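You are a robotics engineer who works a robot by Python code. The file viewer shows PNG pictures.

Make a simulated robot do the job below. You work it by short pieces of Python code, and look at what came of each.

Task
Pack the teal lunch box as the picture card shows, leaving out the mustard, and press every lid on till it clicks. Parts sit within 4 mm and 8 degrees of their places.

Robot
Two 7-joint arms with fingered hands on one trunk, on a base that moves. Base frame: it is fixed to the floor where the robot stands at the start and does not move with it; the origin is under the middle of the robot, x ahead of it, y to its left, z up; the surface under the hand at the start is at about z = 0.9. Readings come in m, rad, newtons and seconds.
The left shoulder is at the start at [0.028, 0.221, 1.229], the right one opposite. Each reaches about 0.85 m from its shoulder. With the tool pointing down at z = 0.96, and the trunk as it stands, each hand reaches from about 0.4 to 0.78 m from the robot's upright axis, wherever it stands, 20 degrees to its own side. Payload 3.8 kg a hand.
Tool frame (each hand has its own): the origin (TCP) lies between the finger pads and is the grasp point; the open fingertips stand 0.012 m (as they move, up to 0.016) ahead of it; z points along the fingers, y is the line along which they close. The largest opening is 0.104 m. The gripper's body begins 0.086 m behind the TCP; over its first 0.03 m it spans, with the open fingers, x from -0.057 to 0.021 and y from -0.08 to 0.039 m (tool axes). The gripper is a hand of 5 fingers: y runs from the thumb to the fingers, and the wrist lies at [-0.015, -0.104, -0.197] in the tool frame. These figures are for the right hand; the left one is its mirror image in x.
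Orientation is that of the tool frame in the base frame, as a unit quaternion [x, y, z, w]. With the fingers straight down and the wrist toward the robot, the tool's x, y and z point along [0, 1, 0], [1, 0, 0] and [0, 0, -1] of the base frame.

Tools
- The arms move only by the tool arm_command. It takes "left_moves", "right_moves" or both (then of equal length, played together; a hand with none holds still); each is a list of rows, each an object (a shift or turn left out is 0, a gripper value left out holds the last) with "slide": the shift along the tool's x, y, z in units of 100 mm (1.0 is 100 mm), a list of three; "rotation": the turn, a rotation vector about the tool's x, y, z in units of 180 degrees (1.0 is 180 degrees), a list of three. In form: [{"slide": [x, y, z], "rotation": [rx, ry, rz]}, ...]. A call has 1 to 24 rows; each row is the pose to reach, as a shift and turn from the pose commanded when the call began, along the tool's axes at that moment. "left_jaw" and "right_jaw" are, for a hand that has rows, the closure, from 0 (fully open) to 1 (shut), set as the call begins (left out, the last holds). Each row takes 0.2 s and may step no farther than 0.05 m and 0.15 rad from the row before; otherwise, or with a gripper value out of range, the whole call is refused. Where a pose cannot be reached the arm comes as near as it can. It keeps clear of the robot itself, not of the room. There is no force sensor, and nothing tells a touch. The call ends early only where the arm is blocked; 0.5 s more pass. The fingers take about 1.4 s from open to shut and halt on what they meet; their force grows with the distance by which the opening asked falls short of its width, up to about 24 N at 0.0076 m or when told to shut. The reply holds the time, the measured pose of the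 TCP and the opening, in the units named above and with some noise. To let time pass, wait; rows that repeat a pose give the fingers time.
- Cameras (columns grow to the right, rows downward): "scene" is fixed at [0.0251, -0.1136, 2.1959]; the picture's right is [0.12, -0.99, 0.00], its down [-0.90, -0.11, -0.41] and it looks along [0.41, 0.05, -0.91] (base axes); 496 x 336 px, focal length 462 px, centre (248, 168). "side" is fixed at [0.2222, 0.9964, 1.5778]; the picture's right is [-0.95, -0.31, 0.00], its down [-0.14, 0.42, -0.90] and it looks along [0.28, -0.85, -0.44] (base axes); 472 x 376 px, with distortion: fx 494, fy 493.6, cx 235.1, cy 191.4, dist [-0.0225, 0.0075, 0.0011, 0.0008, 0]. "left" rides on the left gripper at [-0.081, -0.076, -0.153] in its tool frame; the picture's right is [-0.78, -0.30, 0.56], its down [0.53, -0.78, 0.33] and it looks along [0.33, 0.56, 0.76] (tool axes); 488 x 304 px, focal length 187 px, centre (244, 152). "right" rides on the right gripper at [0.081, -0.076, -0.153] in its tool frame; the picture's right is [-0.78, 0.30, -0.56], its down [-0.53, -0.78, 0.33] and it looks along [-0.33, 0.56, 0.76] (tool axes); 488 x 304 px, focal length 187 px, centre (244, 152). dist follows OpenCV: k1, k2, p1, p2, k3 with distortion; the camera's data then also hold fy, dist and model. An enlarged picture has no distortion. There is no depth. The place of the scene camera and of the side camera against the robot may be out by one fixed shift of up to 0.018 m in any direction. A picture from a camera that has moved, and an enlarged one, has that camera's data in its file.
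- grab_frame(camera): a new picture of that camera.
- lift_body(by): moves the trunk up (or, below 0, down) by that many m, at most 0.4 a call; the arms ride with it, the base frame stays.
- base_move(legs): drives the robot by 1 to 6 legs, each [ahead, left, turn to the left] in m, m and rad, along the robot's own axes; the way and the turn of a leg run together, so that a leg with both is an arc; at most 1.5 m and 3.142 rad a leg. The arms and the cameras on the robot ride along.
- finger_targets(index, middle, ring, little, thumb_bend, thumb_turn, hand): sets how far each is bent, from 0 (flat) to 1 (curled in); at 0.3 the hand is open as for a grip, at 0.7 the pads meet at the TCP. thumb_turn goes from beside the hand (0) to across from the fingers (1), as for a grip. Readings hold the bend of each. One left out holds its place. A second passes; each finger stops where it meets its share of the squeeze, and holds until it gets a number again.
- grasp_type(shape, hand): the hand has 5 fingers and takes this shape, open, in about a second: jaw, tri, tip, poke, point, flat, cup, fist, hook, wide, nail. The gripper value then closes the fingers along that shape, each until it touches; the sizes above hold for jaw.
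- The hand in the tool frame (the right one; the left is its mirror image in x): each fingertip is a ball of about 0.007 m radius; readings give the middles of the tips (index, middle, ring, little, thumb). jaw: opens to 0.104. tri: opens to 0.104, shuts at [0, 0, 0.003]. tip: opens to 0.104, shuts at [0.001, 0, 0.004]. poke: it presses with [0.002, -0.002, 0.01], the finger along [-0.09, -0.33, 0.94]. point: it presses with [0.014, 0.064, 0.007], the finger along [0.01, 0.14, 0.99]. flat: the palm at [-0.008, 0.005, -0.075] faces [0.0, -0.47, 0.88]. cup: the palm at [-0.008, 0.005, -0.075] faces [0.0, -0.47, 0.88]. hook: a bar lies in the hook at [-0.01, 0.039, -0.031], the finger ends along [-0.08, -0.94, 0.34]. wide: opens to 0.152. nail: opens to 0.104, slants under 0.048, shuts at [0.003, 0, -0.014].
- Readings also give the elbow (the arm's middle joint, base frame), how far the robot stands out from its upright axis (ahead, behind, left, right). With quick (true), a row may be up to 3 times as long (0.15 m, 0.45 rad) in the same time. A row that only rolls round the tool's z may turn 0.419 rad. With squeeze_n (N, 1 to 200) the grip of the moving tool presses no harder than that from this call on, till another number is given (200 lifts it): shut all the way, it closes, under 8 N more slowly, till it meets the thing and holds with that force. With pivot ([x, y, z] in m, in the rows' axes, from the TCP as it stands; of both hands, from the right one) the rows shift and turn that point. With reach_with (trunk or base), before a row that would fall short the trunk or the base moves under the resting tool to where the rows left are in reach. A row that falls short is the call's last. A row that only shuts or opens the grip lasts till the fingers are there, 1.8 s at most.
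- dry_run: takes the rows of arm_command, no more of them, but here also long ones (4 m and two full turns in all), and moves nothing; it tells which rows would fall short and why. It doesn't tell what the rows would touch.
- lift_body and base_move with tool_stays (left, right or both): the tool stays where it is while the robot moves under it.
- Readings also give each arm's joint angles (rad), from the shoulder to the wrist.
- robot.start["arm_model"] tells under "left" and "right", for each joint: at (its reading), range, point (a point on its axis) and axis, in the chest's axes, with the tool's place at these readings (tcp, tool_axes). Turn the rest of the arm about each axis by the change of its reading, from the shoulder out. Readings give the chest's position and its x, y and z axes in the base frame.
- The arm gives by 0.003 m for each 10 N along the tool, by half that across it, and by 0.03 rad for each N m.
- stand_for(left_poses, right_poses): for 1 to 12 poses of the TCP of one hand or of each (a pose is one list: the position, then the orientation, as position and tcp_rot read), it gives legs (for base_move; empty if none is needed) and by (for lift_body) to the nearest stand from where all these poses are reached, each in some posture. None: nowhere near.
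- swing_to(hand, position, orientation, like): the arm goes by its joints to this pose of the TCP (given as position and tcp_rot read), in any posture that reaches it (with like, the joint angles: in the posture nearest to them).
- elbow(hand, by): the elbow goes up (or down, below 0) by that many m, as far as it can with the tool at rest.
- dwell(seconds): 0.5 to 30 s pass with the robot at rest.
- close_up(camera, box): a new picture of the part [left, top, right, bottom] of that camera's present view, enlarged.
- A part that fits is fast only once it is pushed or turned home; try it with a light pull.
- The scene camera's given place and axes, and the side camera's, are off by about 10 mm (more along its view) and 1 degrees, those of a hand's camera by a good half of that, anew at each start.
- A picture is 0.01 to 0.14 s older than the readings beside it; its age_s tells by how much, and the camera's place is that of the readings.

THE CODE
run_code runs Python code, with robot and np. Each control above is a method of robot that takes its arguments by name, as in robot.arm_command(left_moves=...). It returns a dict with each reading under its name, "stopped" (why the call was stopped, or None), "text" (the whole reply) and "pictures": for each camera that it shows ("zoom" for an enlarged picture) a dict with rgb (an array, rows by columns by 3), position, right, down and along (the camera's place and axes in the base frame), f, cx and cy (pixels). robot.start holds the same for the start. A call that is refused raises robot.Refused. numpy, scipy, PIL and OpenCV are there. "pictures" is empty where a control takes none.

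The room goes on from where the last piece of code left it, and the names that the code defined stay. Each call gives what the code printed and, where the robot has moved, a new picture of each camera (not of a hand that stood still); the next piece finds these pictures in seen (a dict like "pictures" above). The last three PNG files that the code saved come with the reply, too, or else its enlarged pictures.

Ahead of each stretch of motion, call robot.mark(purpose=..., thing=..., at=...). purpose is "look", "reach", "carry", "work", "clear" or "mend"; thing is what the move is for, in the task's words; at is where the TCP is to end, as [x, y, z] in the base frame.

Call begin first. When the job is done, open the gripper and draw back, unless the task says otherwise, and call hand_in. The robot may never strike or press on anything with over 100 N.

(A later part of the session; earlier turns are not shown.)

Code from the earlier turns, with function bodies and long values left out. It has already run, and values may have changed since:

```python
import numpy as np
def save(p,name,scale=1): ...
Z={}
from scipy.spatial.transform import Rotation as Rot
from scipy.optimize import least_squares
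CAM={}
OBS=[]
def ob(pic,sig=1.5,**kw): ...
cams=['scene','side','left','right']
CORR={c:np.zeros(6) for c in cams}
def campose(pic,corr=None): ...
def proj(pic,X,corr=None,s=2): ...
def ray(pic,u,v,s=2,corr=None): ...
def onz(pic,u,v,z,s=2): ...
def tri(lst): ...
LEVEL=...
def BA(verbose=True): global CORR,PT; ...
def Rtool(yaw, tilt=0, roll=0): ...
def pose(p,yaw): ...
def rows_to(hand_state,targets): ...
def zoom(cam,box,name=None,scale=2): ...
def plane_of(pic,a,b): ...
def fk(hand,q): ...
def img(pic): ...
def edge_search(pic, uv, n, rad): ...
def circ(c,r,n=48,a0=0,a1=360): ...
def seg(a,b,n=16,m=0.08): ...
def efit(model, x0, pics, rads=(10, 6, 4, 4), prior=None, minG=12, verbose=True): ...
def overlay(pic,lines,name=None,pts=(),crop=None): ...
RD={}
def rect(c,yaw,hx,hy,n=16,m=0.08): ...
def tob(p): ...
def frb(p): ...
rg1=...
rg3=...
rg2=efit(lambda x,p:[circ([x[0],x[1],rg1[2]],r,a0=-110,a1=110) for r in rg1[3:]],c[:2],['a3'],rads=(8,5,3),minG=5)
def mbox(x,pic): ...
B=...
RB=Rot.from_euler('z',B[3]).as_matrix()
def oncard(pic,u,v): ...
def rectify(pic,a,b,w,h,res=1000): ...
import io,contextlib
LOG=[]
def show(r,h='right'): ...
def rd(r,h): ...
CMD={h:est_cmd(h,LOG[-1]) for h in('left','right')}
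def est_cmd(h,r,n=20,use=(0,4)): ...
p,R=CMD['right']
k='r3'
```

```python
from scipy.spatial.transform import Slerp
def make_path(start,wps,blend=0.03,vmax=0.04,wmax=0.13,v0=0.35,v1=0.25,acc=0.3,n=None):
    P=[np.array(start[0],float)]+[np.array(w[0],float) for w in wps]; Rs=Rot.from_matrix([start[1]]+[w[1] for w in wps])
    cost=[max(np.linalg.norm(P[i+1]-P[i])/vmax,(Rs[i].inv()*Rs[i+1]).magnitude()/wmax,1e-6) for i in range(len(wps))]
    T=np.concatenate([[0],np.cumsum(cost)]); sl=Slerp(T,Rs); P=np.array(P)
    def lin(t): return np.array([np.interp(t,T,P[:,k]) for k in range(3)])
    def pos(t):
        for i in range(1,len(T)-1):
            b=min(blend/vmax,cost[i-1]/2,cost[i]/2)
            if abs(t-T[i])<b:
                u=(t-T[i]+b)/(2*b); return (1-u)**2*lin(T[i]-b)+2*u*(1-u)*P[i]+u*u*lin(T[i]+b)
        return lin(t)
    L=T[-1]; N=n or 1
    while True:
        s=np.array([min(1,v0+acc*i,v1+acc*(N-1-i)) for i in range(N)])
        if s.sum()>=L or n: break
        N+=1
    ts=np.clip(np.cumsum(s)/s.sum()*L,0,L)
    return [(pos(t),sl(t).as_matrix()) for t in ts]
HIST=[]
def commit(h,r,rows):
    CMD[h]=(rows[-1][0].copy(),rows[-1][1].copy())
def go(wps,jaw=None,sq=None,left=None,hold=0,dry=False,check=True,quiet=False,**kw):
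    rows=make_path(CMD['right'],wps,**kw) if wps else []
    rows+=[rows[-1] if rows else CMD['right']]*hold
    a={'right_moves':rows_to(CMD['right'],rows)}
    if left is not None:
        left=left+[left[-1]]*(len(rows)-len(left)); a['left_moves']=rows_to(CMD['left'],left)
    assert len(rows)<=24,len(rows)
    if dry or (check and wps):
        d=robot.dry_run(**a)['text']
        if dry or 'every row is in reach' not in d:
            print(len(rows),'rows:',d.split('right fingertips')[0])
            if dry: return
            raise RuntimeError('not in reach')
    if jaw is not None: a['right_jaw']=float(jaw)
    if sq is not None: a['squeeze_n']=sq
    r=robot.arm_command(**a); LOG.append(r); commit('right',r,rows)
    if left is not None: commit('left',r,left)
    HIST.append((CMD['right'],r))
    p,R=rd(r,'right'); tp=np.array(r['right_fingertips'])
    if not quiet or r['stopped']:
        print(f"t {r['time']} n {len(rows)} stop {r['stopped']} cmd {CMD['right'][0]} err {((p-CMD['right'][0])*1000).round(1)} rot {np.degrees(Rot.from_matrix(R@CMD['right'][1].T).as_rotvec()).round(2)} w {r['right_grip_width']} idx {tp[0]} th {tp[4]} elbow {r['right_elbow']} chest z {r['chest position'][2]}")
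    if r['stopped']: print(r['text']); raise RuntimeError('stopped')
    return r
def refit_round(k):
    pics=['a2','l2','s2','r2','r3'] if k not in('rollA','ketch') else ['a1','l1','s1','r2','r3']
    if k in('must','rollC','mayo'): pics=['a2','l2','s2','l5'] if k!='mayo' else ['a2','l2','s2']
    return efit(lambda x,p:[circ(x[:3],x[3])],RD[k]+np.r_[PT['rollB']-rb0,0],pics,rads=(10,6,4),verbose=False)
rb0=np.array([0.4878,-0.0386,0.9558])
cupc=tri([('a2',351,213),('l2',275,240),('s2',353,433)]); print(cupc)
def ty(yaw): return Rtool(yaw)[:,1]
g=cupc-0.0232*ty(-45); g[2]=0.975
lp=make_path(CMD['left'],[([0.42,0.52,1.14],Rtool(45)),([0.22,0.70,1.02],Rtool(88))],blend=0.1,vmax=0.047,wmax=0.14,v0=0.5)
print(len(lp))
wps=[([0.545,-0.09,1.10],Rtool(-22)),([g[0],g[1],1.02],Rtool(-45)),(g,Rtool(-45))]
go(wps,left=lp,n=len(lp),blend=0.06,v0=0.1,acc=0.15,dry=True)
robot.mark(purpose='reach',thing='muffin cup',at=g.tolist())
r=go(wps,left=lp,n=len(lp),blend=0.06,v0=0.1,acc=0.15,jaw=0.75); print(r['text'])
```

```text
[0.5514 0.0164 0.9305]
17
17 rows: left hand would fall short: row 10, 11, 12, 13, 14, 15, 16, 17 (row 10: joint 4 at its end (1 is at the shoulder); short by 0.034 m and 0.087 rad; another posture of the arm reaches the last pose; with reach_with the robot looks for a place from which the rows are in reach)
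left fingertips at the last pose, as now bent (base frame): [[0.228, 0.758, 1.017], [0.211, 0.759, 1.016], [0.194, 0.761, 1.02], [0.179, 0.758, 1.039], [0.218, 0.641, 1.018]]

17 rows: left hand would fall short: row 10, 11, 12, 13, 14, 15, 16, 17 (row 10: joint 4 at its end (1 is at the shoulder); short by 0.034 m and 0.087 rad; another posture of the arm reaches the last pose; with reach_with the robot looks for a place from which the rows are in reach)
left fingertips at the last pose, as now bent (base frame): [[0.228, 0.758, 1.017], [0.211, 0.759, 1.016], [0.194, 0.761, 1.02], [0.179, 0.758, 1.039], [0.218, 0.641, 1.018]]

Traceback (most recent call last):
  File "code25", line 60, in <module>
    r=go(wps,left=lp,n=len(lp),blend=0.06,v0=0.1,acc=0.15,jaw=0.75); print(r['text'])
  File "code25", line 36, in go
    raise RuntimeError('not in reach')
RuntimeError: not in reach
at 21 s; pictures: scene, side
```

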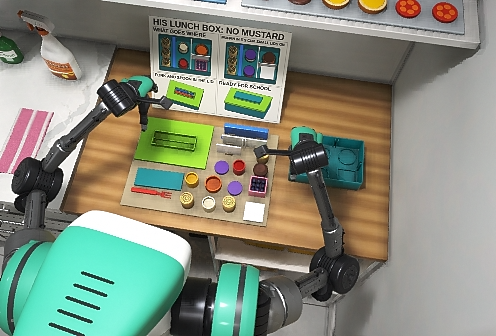

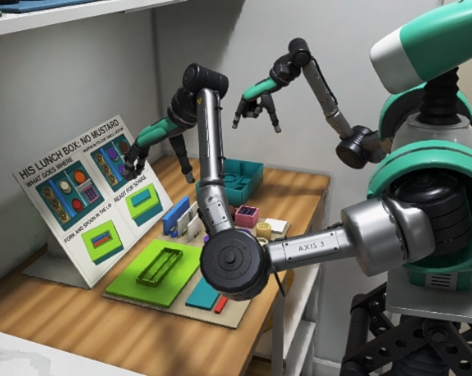

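```python
lp=make_path(CMD['left'],[([0.50,0.60,1.11],Rtool(42)),([0.22,0.72,1.0],Rtool(85))],blend=0.15,vmax=0.047,wmax=0.14,v0=0.5)
print(len(lp))
robot.mark(purpose='reach',thing='muffin cup',at=g.tolist())
r=go(wps,left=lp,n=len(lp),blend=0.06,v0=0.1,acc=0.15,jaw=0.75); print(r['text'])
```

```text
19
t 26.0 n 19 stop None cmd [0.535  0.0328 0.975 ] err [-0.5  0.5 -0.8] rot [-0.42 -0.18 -0.08] w 0.0242 idx [0.0005 0.0199 0.0032] th [-0.0003 -0.0222  0.0028] elbow [0.422, -0.2264, 1.2355] chest z 1.231
time: 26.0
left_position: [0.2202, 0.7191, 0.9998]
left_tcp_rot: [0.043, 0.999, 0.001, 0.0]
left_grip_width: 0.1038
left_shape: jaw
left_bend: [0.3, 0.3, 0.3, 0.3, 0.3, 0.97]
left_fingertips: [[-0.0063, 0.0591, 0.0032], [0.0113, 0.0594, 0.0042], [0.028, 0.0606, -0.0006], [0.0427, 0.0575, -0.0189], [-0.0003, -0.0587, 0.002]]
left_joint angles: [-0.517, 0.298, 1.365, 2.332, 0.41, -1.77, 0.602]
left_elbow: [0.0033, 0.4347, 1.0009]
right_position: [0.5345, 0.0333, 0.9742]
right_tcp_rot: [0.924, 0.382, 0.0, 0.004]
right_grip_width: 0.0242
right_shape: tip
right_bend: [0.6, 0.93, 0.95, 0.96, 0.61, 1.0]
right_fingertips: [[0.0005, 0.0199, 0.0032], [-0.0086, -0.0046, -0.0465], [-0.0253, -0.0072, -0.0559], [-0.0362, -0.0079, -0.0615], [-0.0003, -0.0222, 0.0028]]
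right_joint angles: [1.677, 0.461, -1.784, 2.033, 1.059, -1.847, 2.339]
right_elbow: [0.422, -0.2264, 1.2355]
left joints allow a turn about the tool's z of: [2.793, -0.524]
right joints allow a turn about the tool's z of: [0.698, -5.061]
trunk travel left (down, up): [-0.303, 0.154]
robot x, y, heading: [0.1175, 0.1016, -0.005]
stands out: [0.459, 0.387, 0.696, 0.38]
chest position: [0.1058, 0.101, 1.231]
chest axes: [[0.998, -0.001, -0.0637], [0.001, 1.0, -0.0001], [0.0637, 0.0, 0.998]]
at 26 s; pictures: scene, right, left, side
```

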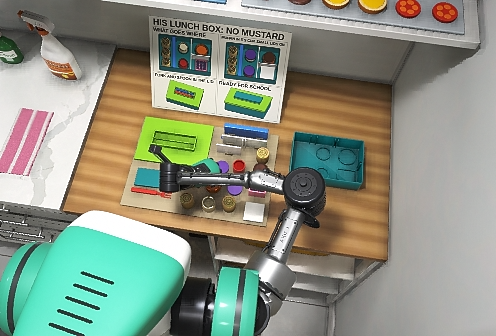

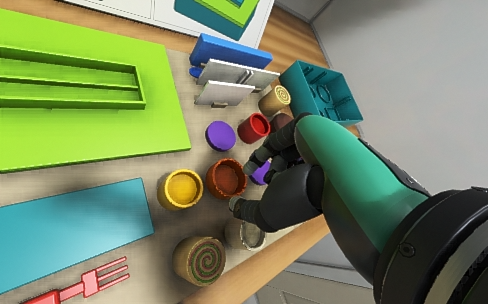

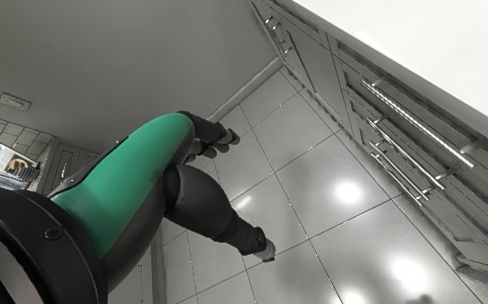

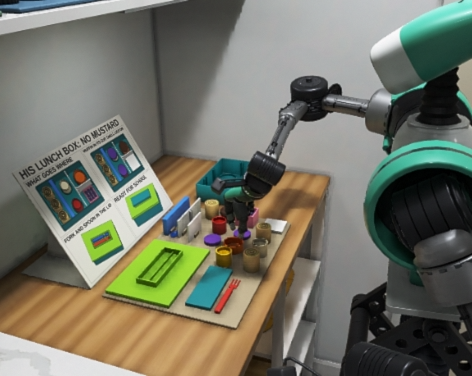

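```python
zoom('right',[150,105,300,240],'r4')
zoom('right',[150,25,375,150],'r5')
zoom('side',[200,190,280,270],'h4');
```

```text
at 26 s; pictures: r4.png, r5.png, h4.png
```

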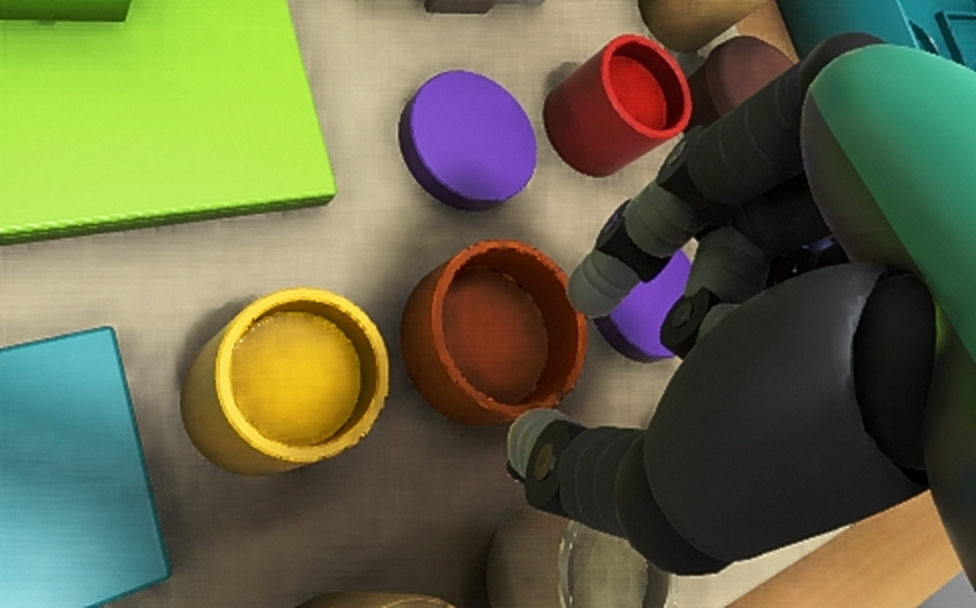

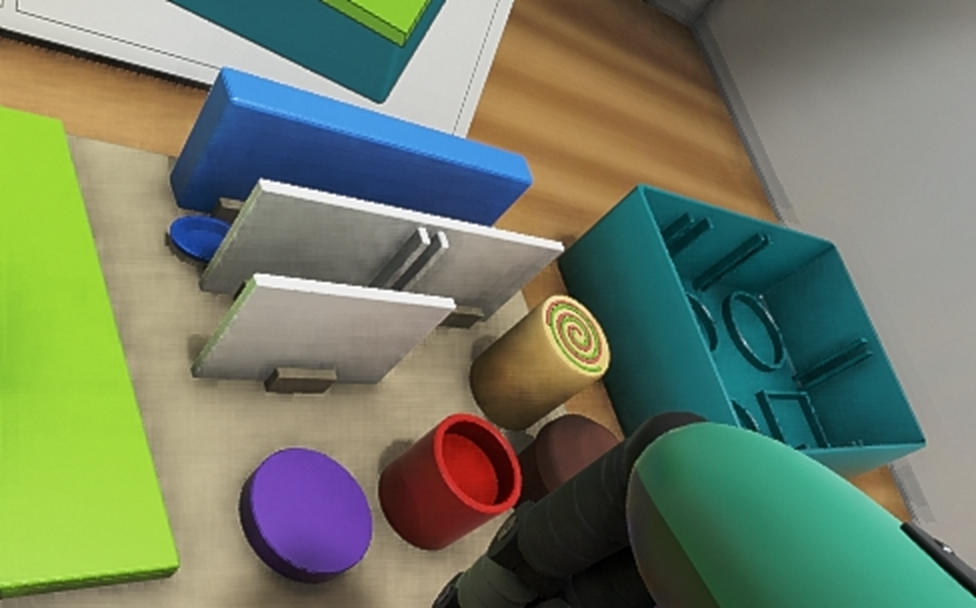

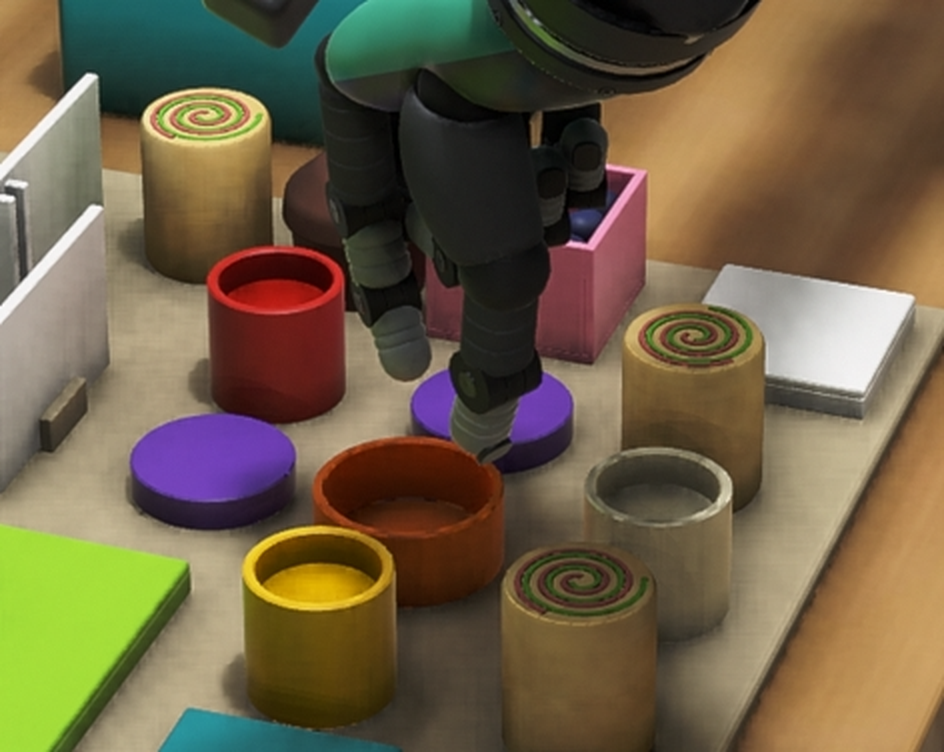

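```python
zoom('right',[0,10,230,304],'r6')
zoom('scene',[283,127,371,192],'a6');
for k in('r4','r5','r6'):
    p,R=CMD['right']; print(R.T@(Z[k]['position']-p),R.T@Z[k]['right'],R.T@Z[k]['along'])
```

```text
[ 0.081  -0.0783 -0.1524] [-0.7757  0.2922 -0.5594] [-0.3359  0.5594  0.7578]
[ 0.081  -0.0783 -0.1524] [-0.7757  0.2922 -0.5594] [-0.3359  0.5594  0.7578]
[ 0.081  -0.0783 -0.1524] [-0.7757  0.2922 -0.5594] [-0.3359  0.5594  0.7578]
at 26 s; pictures: r6.png, a6.png
```

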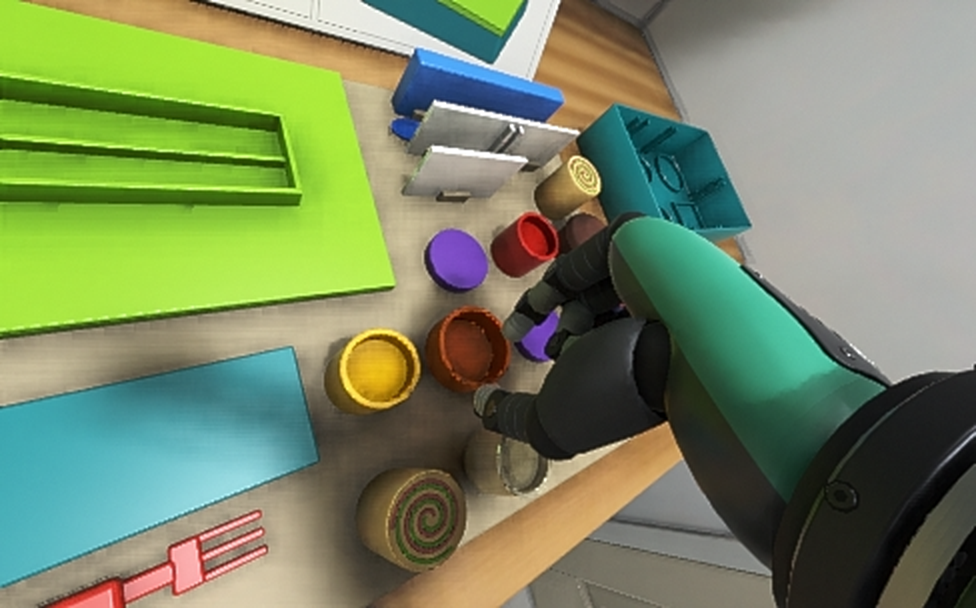

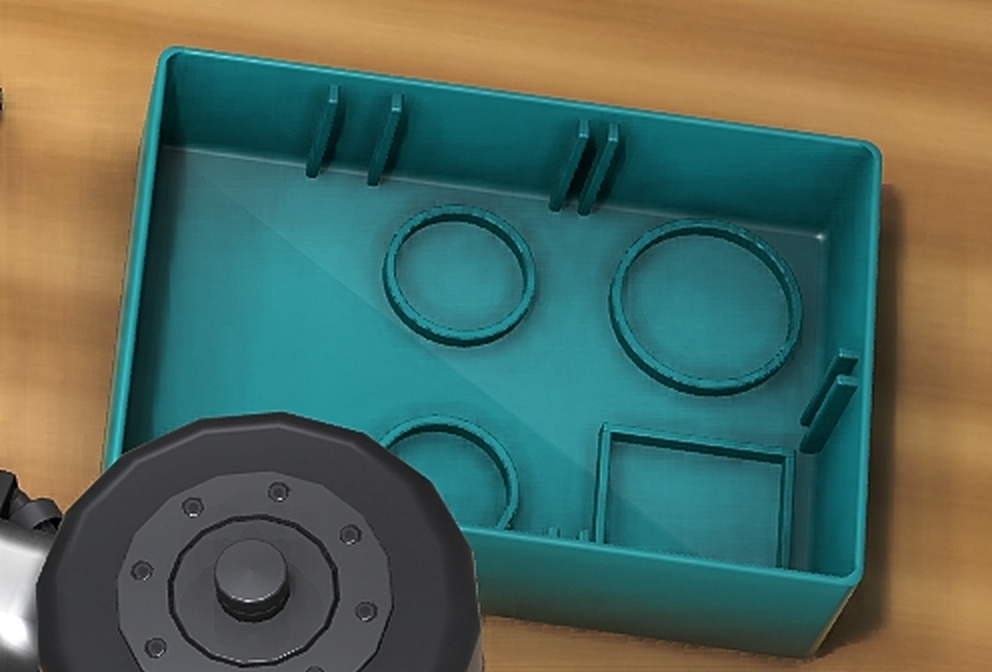

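```python
M0t=np.array([0.081,-0.076,-0.153])
M0R=np.array([[-0.7762,0.295,-0.5571],[-0.5346,-0.7765,0.3335],[-0.3342,0.5567,0.7605]]).T; U,_,Vt=np.linalg.svd(M0R); M0R=U@Vt
def tcp_of(pic):
    p=Z[pic] if isinstance(pic,str) else pic
    Rc=np.array([p['right'],p['down'],p['along']]).T; U,_,Vt=np.linalg.svd(Rc); Rc=U@Vt
    R=Rc@M0R.T; return np.array(p['position'])-R@M0t,R
for k in('r1','r3','r4'):
    p,R=tcp_of(k); print(k,p,np.degrees(Rot.from_matrix(R@Rtool(0 if k!='r4' else -45).T).as_rotvec()))
ob('r5',iFL=(222,68),iNL=(232,103),iFR=(527,156),iNR=(533,183),ldL=(260,185),ldR=(563,247),sdL=(255,280),sdR=(455,303),rollA=(577,334),gFR=(62,120),gNR=(179,566),xFL=(641,186),xFR=(833,243),xNR=(924,443),rib1=(689,217),rib2=(707,221),rib4=(768,238),rib5=(864,342),rib6=(869,350),ring3=(757,329),sqFL=(760,391),sqFR=(806,391))
ob('r4',gNR=(336,193),tFR=(113,326),tNR=(171,576))
ob('r6',cFR=(283,114),cNR=(303,190),rollC=(430,521))
ob('a6',rib1=(334,90),rib2=(398,98),rib3=(584,124),rib4=(613,128),rib5=(848,354),rib6=(846,381),xFL=(167,51),xFR=(876,147),xNR=(855,581),ring1=(460,272),ring3=(706,303),sqFL=(602,423),sqFR=(796,451))
OBS[:]=[o for o in OBS if not(o[0]=='bNR' and o[1] in('r3','h3'))]
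ob('a2',cupT=(351,213),mayoT=(309,392),mustT=(154,169),lid1T=(429,66),lid2T=(551,257),ketT=(588,52))
ob('s2',cupT=(353,432),mayoT=(575,432),mustT=(273,503),lid1T=(179,405),lid2T=(427,357),ketT=(236,249))
TIPOBS=[]  # pic, station pic, tool point, u,v,sig
TIPOBS+=[('h2','r3',(0.0001,0.058,0.0018),158,585,2),('h2','r3',(-0.0001,-0.0598,0.0025),688,632,2),('h3','r3',(0.0001,0.058,0.0018),541,126,2),('h3','r3',(-0.0001,-0.0598,0.0025),397,541,3),
 ('h4','r4',(0.0005,0.0199,0.0032),405,355,2),('h4','r4',(-0.0003,-0.0222,0.0028),481,433,3),('r4','r4',(0.0005,0.0199,0.0032),596,289,2),('r4','r4',(-0.0003,-0.0222,0.0028),541,444,4),
 ('h1','0left',(-0.0003,-0.0587,0.002),719,681,2)]
TIPOBS=TIPOBS[:-1]
def skey(pic): return (CAM[pic],)+tuple(np.round(Z[pic]['position'],2))
SN={}
def campose(pic,corr=None):
    p=Z[pic]; c=CAM[pic]
    if '_R' not in p:
        R0=np.array([p['right'],p['down'],p['along']]).T; U,_,Vt=np.linalg.svd(R0); p['_R']=U@Vt; p['_k']=skey(pic)
    R0=p['_R']; cc=corr or CORR; d=cc[c]
    if p['_k'] in cc: d=d+cc[p['_k']]
    if '_adj' in p: d=d+p['_adj']
    return np.array(p['position'])+R0@d[:3], R0@Rot.from_rotvec(d[3:]).as_matrix(), p
def BA(verbose=1):
    global CORR,PT
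    names=sorted({o[0] for o in OBS}); X0=[]
    for n in names:
        l=[(o[1],o[2],o[3]) for o in OBS if o[0]==n]
        X0.append(PT[n] if n in PT else tri(l))
    idx={n:i for i,n in enumerate(names)}; bypic={}
    for o in OBS: bypic.setdefault(o[1],[]).append(o)
    keys=cams+sorted({skey(p) for p in bypic if CAM[p] in('left','right')}); K=6*len(keys)
    def res(x,split=False):
        corr={c:x[6*i:6*i+6] for i,c in enumerate(keys)}; X=x[K:].reshape(-1,3); r=[]
        for pic,l in bypic.items():
            uv=proj(pic,X[[idx[o[0]] for o in l]],corr)
            r.append(((uv-np.array([[o[2],o[3]] for o in l]))/np.array([[o[4]] for o in l])).ravel())
        tr=[]
        for pic,stn,tp,u,v,sg in TIPOBS:
            p,R=tcp_of(stn); tr.append((proj(pic,p+R@np.array(tp),corr)-[u,v])/sg)
        if split: return r,tr
        r+=tr
        for c in keys:
            st,sr=(0.012,0.012) if c in('scene','side') else (0.0035,0.006) if c in cams else (0.0003,0.0005)
            r.append(corr[c][:3]/st); r.append(corr[c][3:]/sr)
        for g in LEVEL:
            z=X[[idx[n] for n in g if n in idx],2]; r.append((z-z.mean())/0.0003)
        return np.concatenate(r)
    x0=np.concatenate([np.concatenate([CORR.get(c,np.zeros(6)) for c in keys]),np.ravel(X0)])
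    s=least_squares(res,x0,x_scale=0.01,loss='soft_l1',f_scale=2)
    CORR={c:s.x[6*i:6*i+6] for i,c in enumerate(keys)}; old=PT
    PT={n:s.x[K+3*i:K+3+3*i] for n,i in idx.items()}
    for c in keys: print(c,(CORR[c][:3]*1000).round(1),np.degrees(CORR[c][3:]).round(2))
    rr,tr=res(s.x,True)
    print({pic:(np.sqrt((r**2).mean()).round(2).item(),[o[0] for o,q in zip(l,r.reshape(-1,2)) if np.abs(q).max()>2.5]) for (pic,l),r in zip(bypic.items(),rr)})
    print('tips',[t.round(1).tolist() for t in tr])
    C=np.linalg.inv(s.jac.T@s.jac); sd=np.sqrt(np.diag(C))
    for n in ('cupT','rollB','gFL','ldR','xNL','xFR','ring3'): print(n,PT[n],(sd[K+3*idx[n]:K+3+3*idx[n]]*1000).round(1),((PT[n]-old.get(n,PT[n]))*1000).round(1))
BA()
def ball(pic,c,r,n=40):
    t,_,_=campose(pic); d=np.array(c)-t; d/=np.linalg.norm(d); a=np.cross(d,[0.3,0.2,1]); a/=np.linalg.norm(a); b=np.cross(d,a); w=np.linspace(0,2*np.pi,n)
    return np.array(c)+r*(np.cos(w)[:,None]*a+np.sin(w)[:,None]*b)
p,R=tcp_of('r4'); tp=np.array(LOG[-1]['right_fingertips'])
for k in('r4','h4'): overlay(k,[ball(k,p+R@tp[0],0.0065),ball(k,p+R@tp[4],0.0077),circ(PT['cupT'],0.0247),circ(PT['mustT'],0.0188),circ(PT['ketT'],0.0188),circ(PT['lid1T'],0.022)])
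```

```text
r1 [ 0.4355 -0.3006  1.1505] [ 0.0248 -0.0524  0.0356]
r3 [ 0.5544 -0.2019  1.1516] [ 0.0332  0.0629 -0.055 ]
r4 [0.5335 0.0338 0.9748] [-0.2197 -0.0955 -0.052 ]
scene [ 8.3 -4.4 -5.9] [0.16 1.04 0.06]
side [-6.3  2.1 -0. ] [0.09 0.2  0.67]
left [-2.6  2.2 -1.7] [ 0.05 -0.04  0.01]
right [-1.4  1.2 -3.7] [-0.3   0.02 -0.59]
('left', np.float64(0.45), np.float64(0.01), np.float64(1.32)) [ 0.1 -0.3 -0.2] [ 0.02  0.01 -0.  ]
('left', np.float64(0.56), np.float64(0.1), np.float64(1.32)) [-0.1  0.3  0.2] [-0.02 -0.01  0.  ]
('right', np.float64(0.36), np.float64(-0.22), np.float64(1.3)) [ 0.4 -0.1  0.1] [0.01 0.03 0.  ]
('right', np.float64(0.48), np.float64(-0.12), np.float64(1.3)) [-0.3  0.2 -0.2] [-0.01 -0.03 -0.01]
('right', np.float64(0.54), np.float64(0.15), np.float64(1.13)) [-0.1 -0.1  0.1] [-0.    0.    0.01]
{'a2': (0.66, []), 'l2': (0.78, []), 'r2': (0.64, []), 's2': (0.46, []), 'l1': (0.73, ['ldL']), 'a1': (0.7, []), 's1': (0.39, []), 'a4': (1.18, ['gNR']), 'l3': (0.8, []), 's3': (0.73, []), 'a3': (0.65, []), 'l4': (0.89, []), 'r1': (0.83, []), 's4': (0.98, []), 'r3': (0.62, []), 'h3': (0.81, ['ldR']), 'l5': (0.85, ['cNR']), 'l6': (0.62, []), 'a5': (0.73, []), 'r5': (0.72, []), 'r4': (0.45, []), 'r6': (1.08, []), 'a6': (0.46, [])}
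tips [[-2.4, -1.0], [1.9, 1.9], [1.0, 0.4], [1.2, -1.8], [0.2, 0.1], [1.5, -1.3], [-0.8, -0.2], [0.0, 2.4]]
cupT [0.5479 0.0188 0.9315] [0.5 0.7 0.8] [0. 0. 0.]
rollB [ 0.4861 -0.0368  0.9565] [0.4 0.7 0.6] [-3.5  1.7  0.7]
gFL [0.758  0.2673 0.9194] [0.8 0.9 0.8] [-5.4  4.   0.3]
ldR [ 0.6912 -0.1271  0.9602] [0.4 0.6 0.7] [-2.6  2.8  0.3]
xNL [ 0.5943 -0.2061  0.9588] [0.5 0.7 0.6] [-2.1  2.   0.5]
xFR [ 0.7273 -0.422   0.9586] [0.8 0.9 0.7] [-0.4  2.5  0.4]
ring3 [ 0.6948 -0.3827  0.9102] [0.8 0.8 0.7] [-0.9  2.3  0.3]
at 26 s; pictures: r4_o.png, h4_o.png
```

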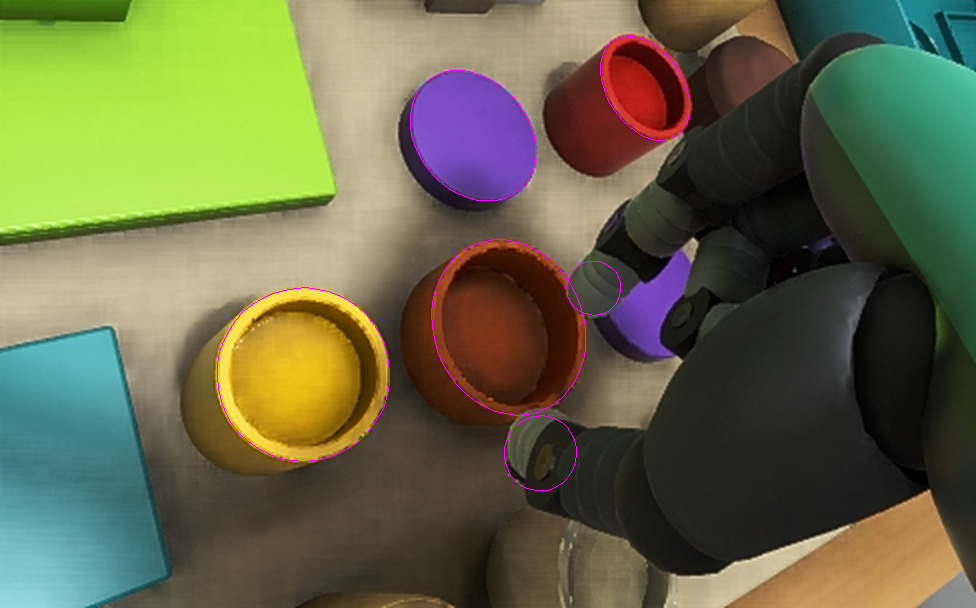

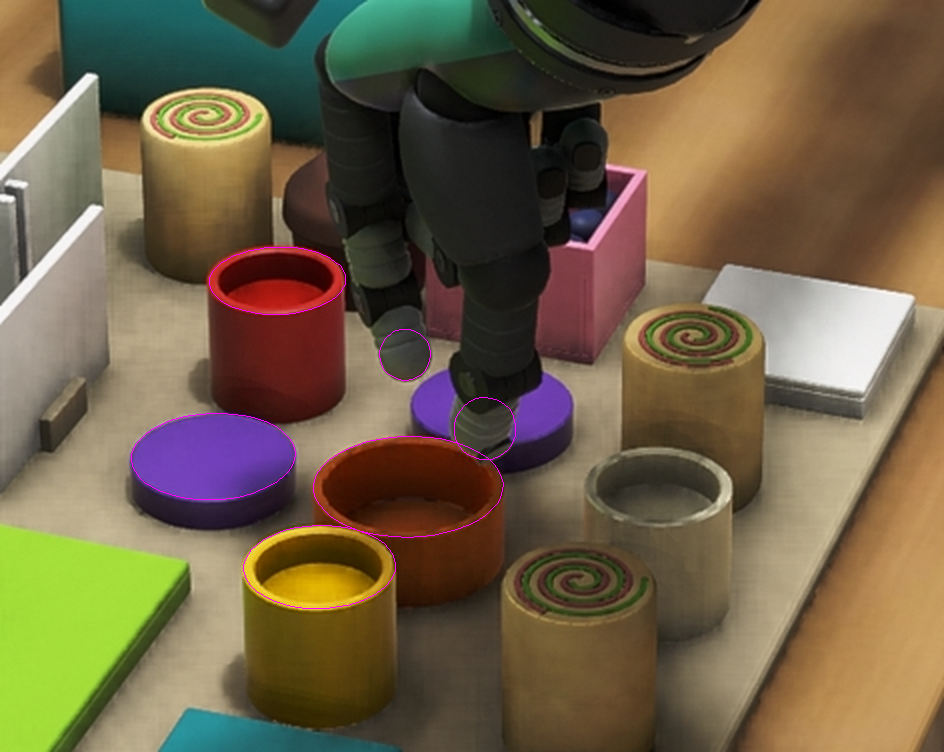

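```python
def refit_all():
    global B,RB,rg1,rg2,rg3
    for k,n,r_,pics in(('cup','cupT',.0247,['a2','l2','s2','r3','r4']),('mayo','mayoT',.0188,['a2','l2','s2']),('ketch','ketT',.0188,['a2','l1','s1','r3','r4']),('must','mustT',.0188,['a2','l2','s2','r4']),('lid1','lid1T',.022,['a2','l2','s2','r3','r4']),('lid2','lid2T',.022,['a2','l2','s2','r3']),('rollA','rollA',.0182,['a1','l1','s1','r3','r5']),('rollB','rollB',.0182,['a2','l2','s2','r3']),('rollC','rollC',.0182,['a2','l2','s2','r6'])):
        print(k,end=''); RD[k]=efit(lambda x,p:[circ(x[:3],x[3])],[*(PT[n]-[0,0,0.001*('roll' in k)]),r_],pics,rads=(6,4,4),prior=[.01]*4)
    c=(PT['xNL']+PT['xFR'])/2
    B=efit(mbox,[*c,np.radians(-2.2),0.072,0.107],['a3','s4','r1','l4'],minG=6,prior=[.01,.01,.01,.1,.01,.01]); RB=Rot.from_euler('z',B[3]).as_matrix(); print(np.degrees(B[3]))
    for n in PT:
        if n[:3] in('rib','sqF','rin'): print(n,tob(PT[n]))
refit_all()
def actual():
    r=robot.grab_frame(camera='right'); return tcp_of(r['pictures']['right'])
def off():
    p,R=actual(); return p-CMD['right'][0],R@CMD['right'][1].T
def corrected(p,R,o=None):
    dp,dR=o or off(); return np.array(p)-dp,dR.T@R
g=RD['cup'][:3]-0.0232*ty(-45); g[2]=RD['cup'][2]-0.004
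robot.mark(purpose='reach',thing='muffin cup',at=g.tolist())
r=go([corrected(g,Rtool(-45))],vmax=0.02)
r=go([],hold=1,jaw=1.0,sq=12); print(actual()[0],g)
```

```text
cup  fit [0.5479 0.0189 0.9316 0.0248] med 0.35 inl 0.97
mayo  fit [0.48   0.022  0.9456 0.0189] med 0.33 inl 0.99
ketch  fit [ 0.6088 -0.0517  0.9453  0.0189] med 0.45 inl 0.95
must  fit [0.5507 0.0828 0.9457 0.0188] med 0.5 inl 0.94
lid1  fit [0.6086 0.0016 0.9196 0.0221] med 0.45 inl 0.95
lid2  fit [ 0.5451 -0.0466  0.9194  0.0221] med 0.43 inl 0.95
rollA  fit [ 0.6537 -0.1195  0.9554  0.0182] med 0.48 inl 0.98
rollB  fit [ 0.4861 -0.0369  0.9554  0.0182] med 0.39 inl 0.99
rollC  fit [0.4829 0.0858 0.9556 0.0183] med 0.58 inl 0.83
  fit [ 0.6606 -0.3139  0.9588 -0.0391  0.0725  0.1075] med 0.37 inl 0.92
-2.2414381792138656
rib1 [0.068  0.0545 0.9525]
rib2 [0.0681 0.0356 0.9524]
rib3 [ 0.068  -0.0204  0.9528]
rib4 [ 0.068  -0.0292  0.9527]
rib5 [ 0.0043 -0.1019  0.9526]
rib6 [-0.0043 -0.1017  0.9526]
ring1 [0.0356 0.0074 0.9101]
ring3 [ 0.0369 -0.0674  0.9102]
sqFL [-0.0085 -0.0391  0.9101]
sqFR [-0.0084 -0.0965  0.9104]
t 27.4 n 5 stop None cmd [0.5329 0.0343 0.9277] err [0.2 0.9 0.4] rot [-0.07 -0.16 -0.13] w 0.0242 idx [0.0005 0.0199 0.0032] th [-0.0003 -0.0222  0.0028] elbow [0.4221, -0.2153, 1.2274] chest z 1.2336
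t 29.1 n 1 stop None cmd [0.5329 0.0343 0.9277] err [0.1 0.9 0.3] rot [-0.07 -0.16 -0.13] w 0.0001 idx [0.0026 0.0046 0.0041] th [-0.0001 -0.0066  0.0036] elbow [0.4221, -0.2153, 1.2274] chest z 1.2336
[0.5318 0.036  0.9286] [0.5315 0.0353 0.9276]
at 29 s; pictures: scene, right, side
```

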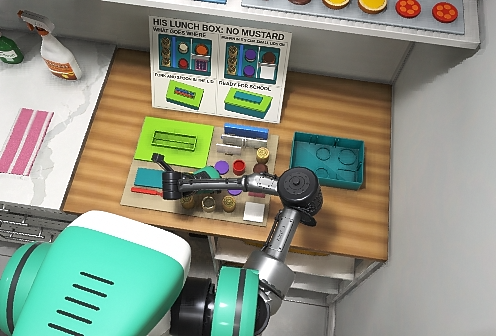

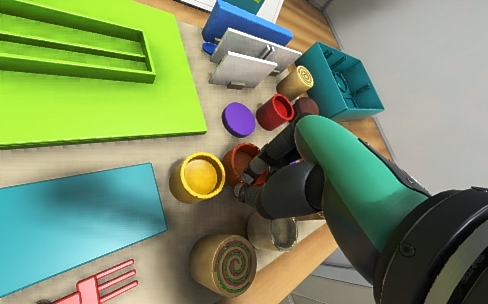

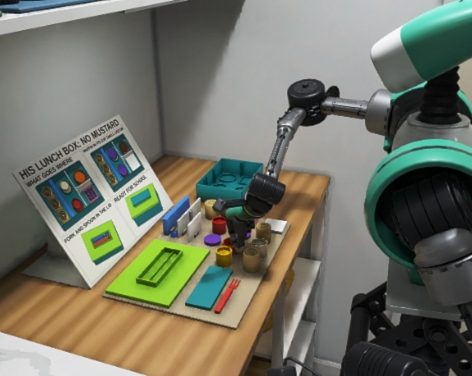

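```python
print(LOG[-1]['right_bend'])
def zoom_at(cam,X,half,name,lines=None):
    # half: half width in m about the point X
    base='0'+cam
    if cam=='right':
        Z['_r']=robot.grab_frame(camera='right')['pictures']['right']; CAM['_r']='right'; base='_r'
    t,R,p=campose(base); u,v=proj(base,np.array(X),s=1); hw=p['f']*half/((np.array(X)-t)@R[:,2]); H,W=p['rgb'].shape[:2]; hh=hw*H/W
    hw=min(hw,W/2); hh=min(hh,H/2); u=np.clip(u,hw,W-hw); v=np.clip(v,hh,H-hh)
    return zoom(cam,[int(round(a)) for a in(u-hw,v-hh,u+hw,v+hh)],name)
zoom_at('right',RD['cup'][:3],0.06,'g1'); zoom_at('side',RD['cup'][:3],0.08,'g2')
p,R=tcp_of('g1'); tp=np.array(LOG[-1]['right_fingertips'])
for k in('g1','g2'): overlay(k,[ball(k,p+R@tp[0],0.0065),ball(k,p+R@tp[4],0.0077),circ(RD['cup'][:3],0.0247)],name=k)
```

```text
[0.7, 0.96, 0.98, 0.99, 0.7, 1.0]
at 29 s; pictures: g1.png, g2.png
```

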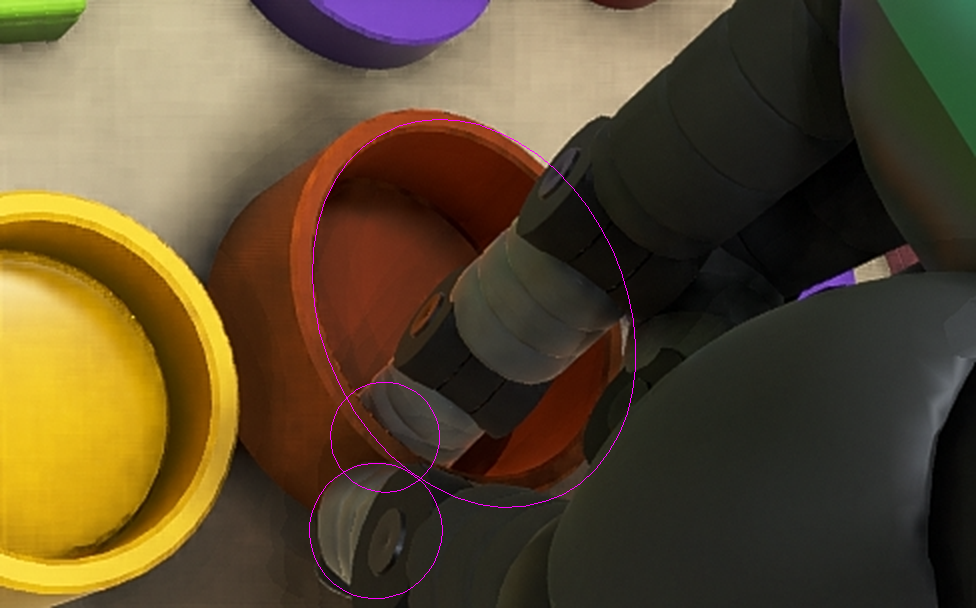

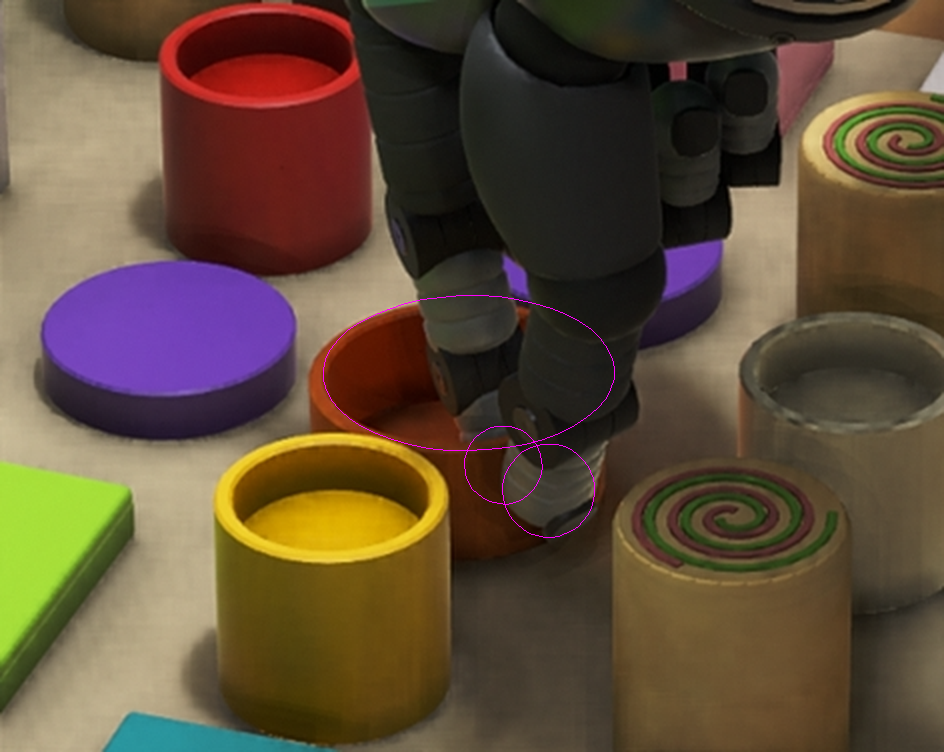

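```python
def tcirc(x,r,dz=0,n=48,a0=0,a1=360):
    R=Rot.from_rotvec([x[3],x[4],0]).as_matrix(); return circ([0,0,dz],r,n,a0,a1)@R.T+x[:3]
x=efit(lambda x,p:[circ(x[:3],0.0247),circ(x[:3],0.0217)],RD['cup'][:3]+[0.002,0.002,0],['g1','g2'],rads=(14,8,5),prior=[.005,.005,.001])
p,R=tcp_of('g1'); inh=R.T@(x-p); print('cup top in tool',inh)
FLOOR=0.905; TRAY=0.9102
cupP=frb([0.0367,-0.0674,FLOOR+0.0213])
Rg=Rtool(-78); g=cupP-Rg@inh; print(g)
robot.mark(purpose='carry',thing='muffin cup',at=g.tolist())
p0,R0=CMD['right']
r=go([(p0+[0,0,0.085],R0),(g+[-0.01,0.03,0.09],Rg),(g+[0,0,0.062],Rg)],blend=0.04,v0=0.25)
```

```text
fit [0.5498 0.0213 0.9314] med 0.59 inl 0.78
cup top in tool [ 0.0025  0.023  -0.0028]
[ 0.6874 -0.3606  0.9235]
t 32.9 n 16 stop None cmd [ 0.6874 -0.3606  0.9855] err [-1.3 -0.2 -1.5] rot [ 0.01 -0.11 -0.07] w 0.0001 idx [0.0026 0.0046 0.0041] th [-0.0001 -0.006   0.0016] elbow [0.3369, -0.3461, 1.2449] chest z 1.2318
at 33 s; pictures: scene, right, side
```

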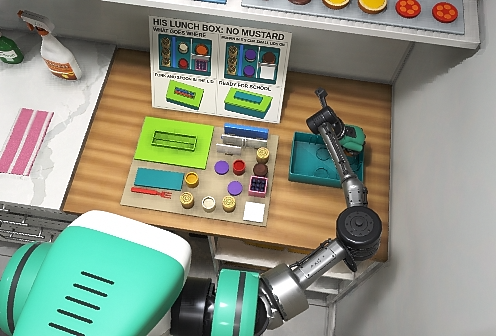

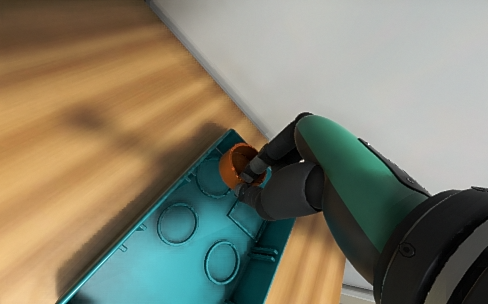

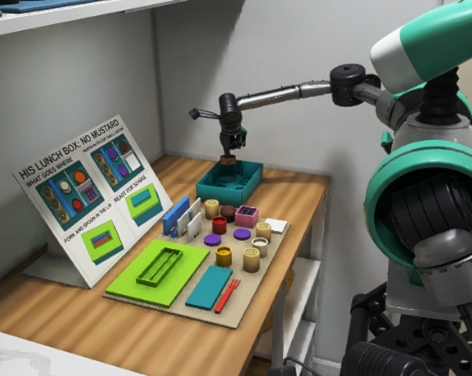

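```python
p,R=actual(); c=p+R@inh
zoom_at('right',c,0.07,'g1'); zoom_at('side',c,0.08,'g2'); zoom('right',[60,110,330,304],'g3')
def boxlines():
    L=rect(B[:3],B[3],B[4],B[5],m=0)+rect(B[:3],B[3],B[4]-.0028,B[5]-.0028,m=0)
    for c_,r_ in(([0.0357,0.007],0.0233),([-0.0357,0.007],0.0233),([0.0367,-0.0674],0.0292)): L+=[circ(frb([*c_,0.910]),r_),circ(frb([*c_,0.910]),r_-0.0028)]
    L+=rect(frb([-0.0367,-0.0675,0.910]),B[3],0.029,0.029,m=0)
    return L
tp=np.array(LOG[-1]['right_fingertips'])
for k in('g1','g2'): overlay(k,[ball(k,p+R@tp[0],0.0065),ball(k,p+R@tp[4],0.0077),circ(c,0.0247),circ(c-[0,0,0.0213],0.0247)],name=k)
overlay('g3',boxlines(),name='g3')
```

```text
at 33 s; pictures: g1.png, g2.png, g3.png
```

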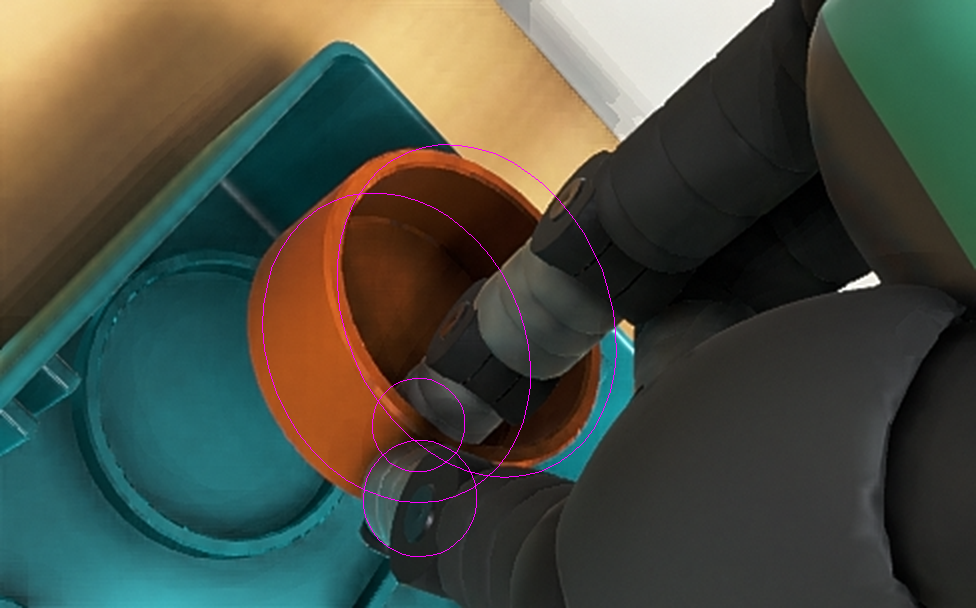

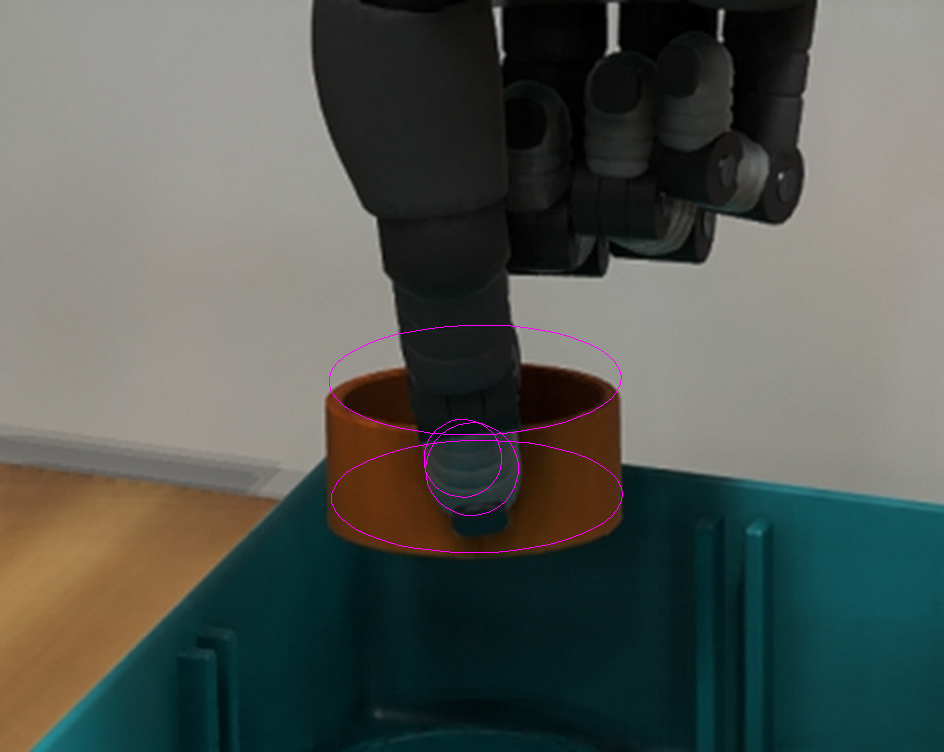

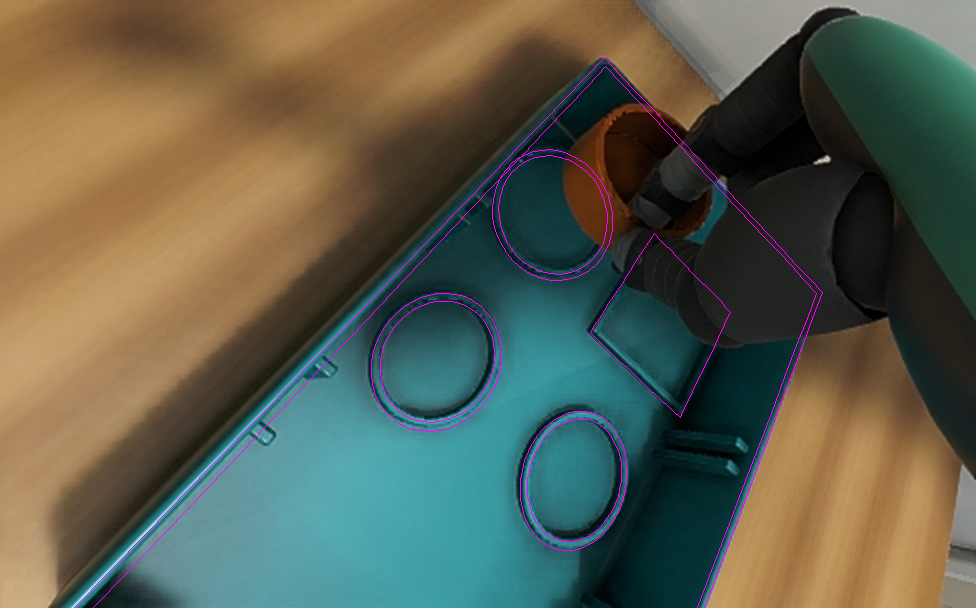

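```python
def keep(src,dst): Z[dst]=Z[src]; CAM[dst]=CAM[src]
keep('g3','r7'); keep('g1','r8'); keep('g2','s5')
ob('r7',rib1=(264,431),rib2=(325,365),rib3=(466,216),rib4=(481,202),xFR=(606,62),xNR=(819,293),sqFL=(590,331),ring1=(434,358))
ob('r8',rib4=(62,372),xFR=(341,46))
ob('s5',rib3=(196,654),rib4=(217,634),rib5=(709,524),rib6=(759,526))
TIPOBS+=[('s5','r8',tuple(tp[4]),474,476,3)]
BA()
with contextlib.redirect_stdout(io.StringIO()): refit_all()
print(B,np.degrees(B[3]))
for k,c_,r_ in(('ring1',[0.0357,0.007],0.0233),('ring2',[-0.0357,0.007],0.0233),('ring3',[0.0367,-0.0674],0.0292)):
    x=efit(lambda x,p:[circ([x[0],x[1],x[2]],x[3]),circ([x[0],x[1],x[2]],x[3]-0.0026)],[*frb([*c_,0.910]),r_],['a3','a6','r7']+(['r8'] if k=='ring3' else []),rads=(5,4,3),minG=5,prior=[.003]*4,verbose=False); print(k,tob(x[:3]),x[3])
def mcup(x,pic):
    if pic=='g1': return [tcirc(x,0.0247,a0=-75,a1=100),tcirc(x,0.0247,a0=165,a1=215,n=12),tcirc(x,0.0247,-0.0213,a0=-10,a1=85,n=24)]
    return [tcirc(x,0.0247,a0=-60,a1=10,n=14),tcirc(x,0.0247,a0=160,a1=235,n=14),tcirc(x,0.0247,-0.0213,a0=10,a1=170,n=30)]
p,R=tcp_of('g1'); c=p+R@inh
x=efit(mcup,[*(c+[0,0,-0.004]),0.17,0.03],['g1','g2'],rads=(16,10,6,4),prior=[.01,.01,.01,.3,.3],minG=8); print(np.degrees(x[3:]))
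for k in('g1','g2'): overlay(k,[tcirc(x,0.0247),tcirc(x,0.0247,-0.0213)],name=k)
```

```text
scene [ 7.6 -3.6 -7.5] [0.2  1.08 0.01]
side [-4.9  3.5 -1. ] [0.15 0.14 0.69]
left [-2.5  2.4 -2.1] [ 0.07 -0.06 -0.05]
right [-1.3  1.5 -3.8] [-0.27  0.05 -0.62]
('left', np.float64(0.45), np.float64(0.01), np.float64(1.32)) [ 0.1 -0.3 -0.2] [ 0.02  0.02 -0.  ]
('left', np.float64(0.56), np.float64(0.1), np.float64(1.32)) [-0.1  0.3  0.2] [-0.02 -0.02  0.  ]
('right', np.float64(0.36), np.float64(-0.22), np.float64(1.3)) [ 0.5 -0.   0.1] [0.01 0.04 0.01]
('right', np.float64(0.48), np.float64(-0.12), np.float64(1.3)) [-0.2  0.1 -0.2] [-0.01 -0.03 -0.01]
('right', np.float64(0.54), np.float64(0.15), np.float64(1.13)) [-0.2 -0.3  0.1] [ 0.   -0.01  0.01]
('right', np.float64(0.75), np.float64(-0.27), np.float64(1.14)) [ 0.   0.2 -0.1] [-0.  0. -0.]
{'a2': (0.65, []), 'l2': (0.78, []), 'r2': (0.64, []), 's2': (0.45, []), 'l1': (0.73, ['ldL']), 'a1': (0.69, []), 's1': (0.4, []), 'a4': (1.19, ['gNR']), 'l3': (0.8, []), 's3': (0.74, []), 'a3': (0.82, []), 'l4': (0.92, []), 'r1': (0.9, []), 's4': (0.94, []), 'r3': (0.63, []), 'h3': (0.8, []), 'l5': (0.85, ['cNR']), 'l6': (0.63, []), 'a5': (0.73, []), 'r5': (0.73, []), 'r4': (0.48, []), 'r6': (1.09, []), 'a6': (0.62, []), 'r7': (1.37, ['ring1']), 'r8': (1.41, []), 's5': (0.9, [])}
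tips [[-2.4, -0.4], [1.5, 2.3], [0.5, 0.2], [0.7, -2.1], [0.1, -0.0], [1.3, -1.5], [-1.1, -0.3], [-0.1, 2.3], [0.0, -1.2]]
cupT [0.5479 0.0185 0.9312] [0.5 0.7 0.7] [ 0.  -0.3 -0.3]
rollB [ 0.486  -0.0372  0.9563] [0.4 0.5 0.5] [-0.  -0.3 -0.2]
gFL [0.7581 0.2674 0.9192] [0.8 0.9 0.7] [ 0.1  0.1 -0.3]
ldR [ 0.6915 -0.1274  0.9602] [0.4 0.5 0.5] [ 0.3 -0.3 -0.1]
xNL [ 0.5945 -0.2065  0.9588] [0.4 0.5 0.5] [ 0.2 -0.5  0. ]
xFR [ 0.7281 -0.4228  0.9585] [0.4 0.6 0.5] [ 0.8 -0.8 -0.1]
ring3 [ 0.6954 -0.3835  0.9101] [0.5 0.6 0.6] [ 0.6 -0.8 -0.1]
[ 0.661  -0.3145  0.9588 -0.0383  0.0726  0.1077] -2.1940123560112763
ring1 [0.0357 0.007  0.91  ] 0.022757079763675022
ring2 [-0.0365  0.0071  0.9106] 0.02282269935784194
ring3 [ 0.0368 -0.0679  0.91  ] 0.028558933730582204
  fit [ 0.6934 -0.3828  0.985   0.1254  0.0444] med 0.39 inl 0.95
[7.1854 2.5436]
at 33 s; pictures: g1.png, g2.png
```

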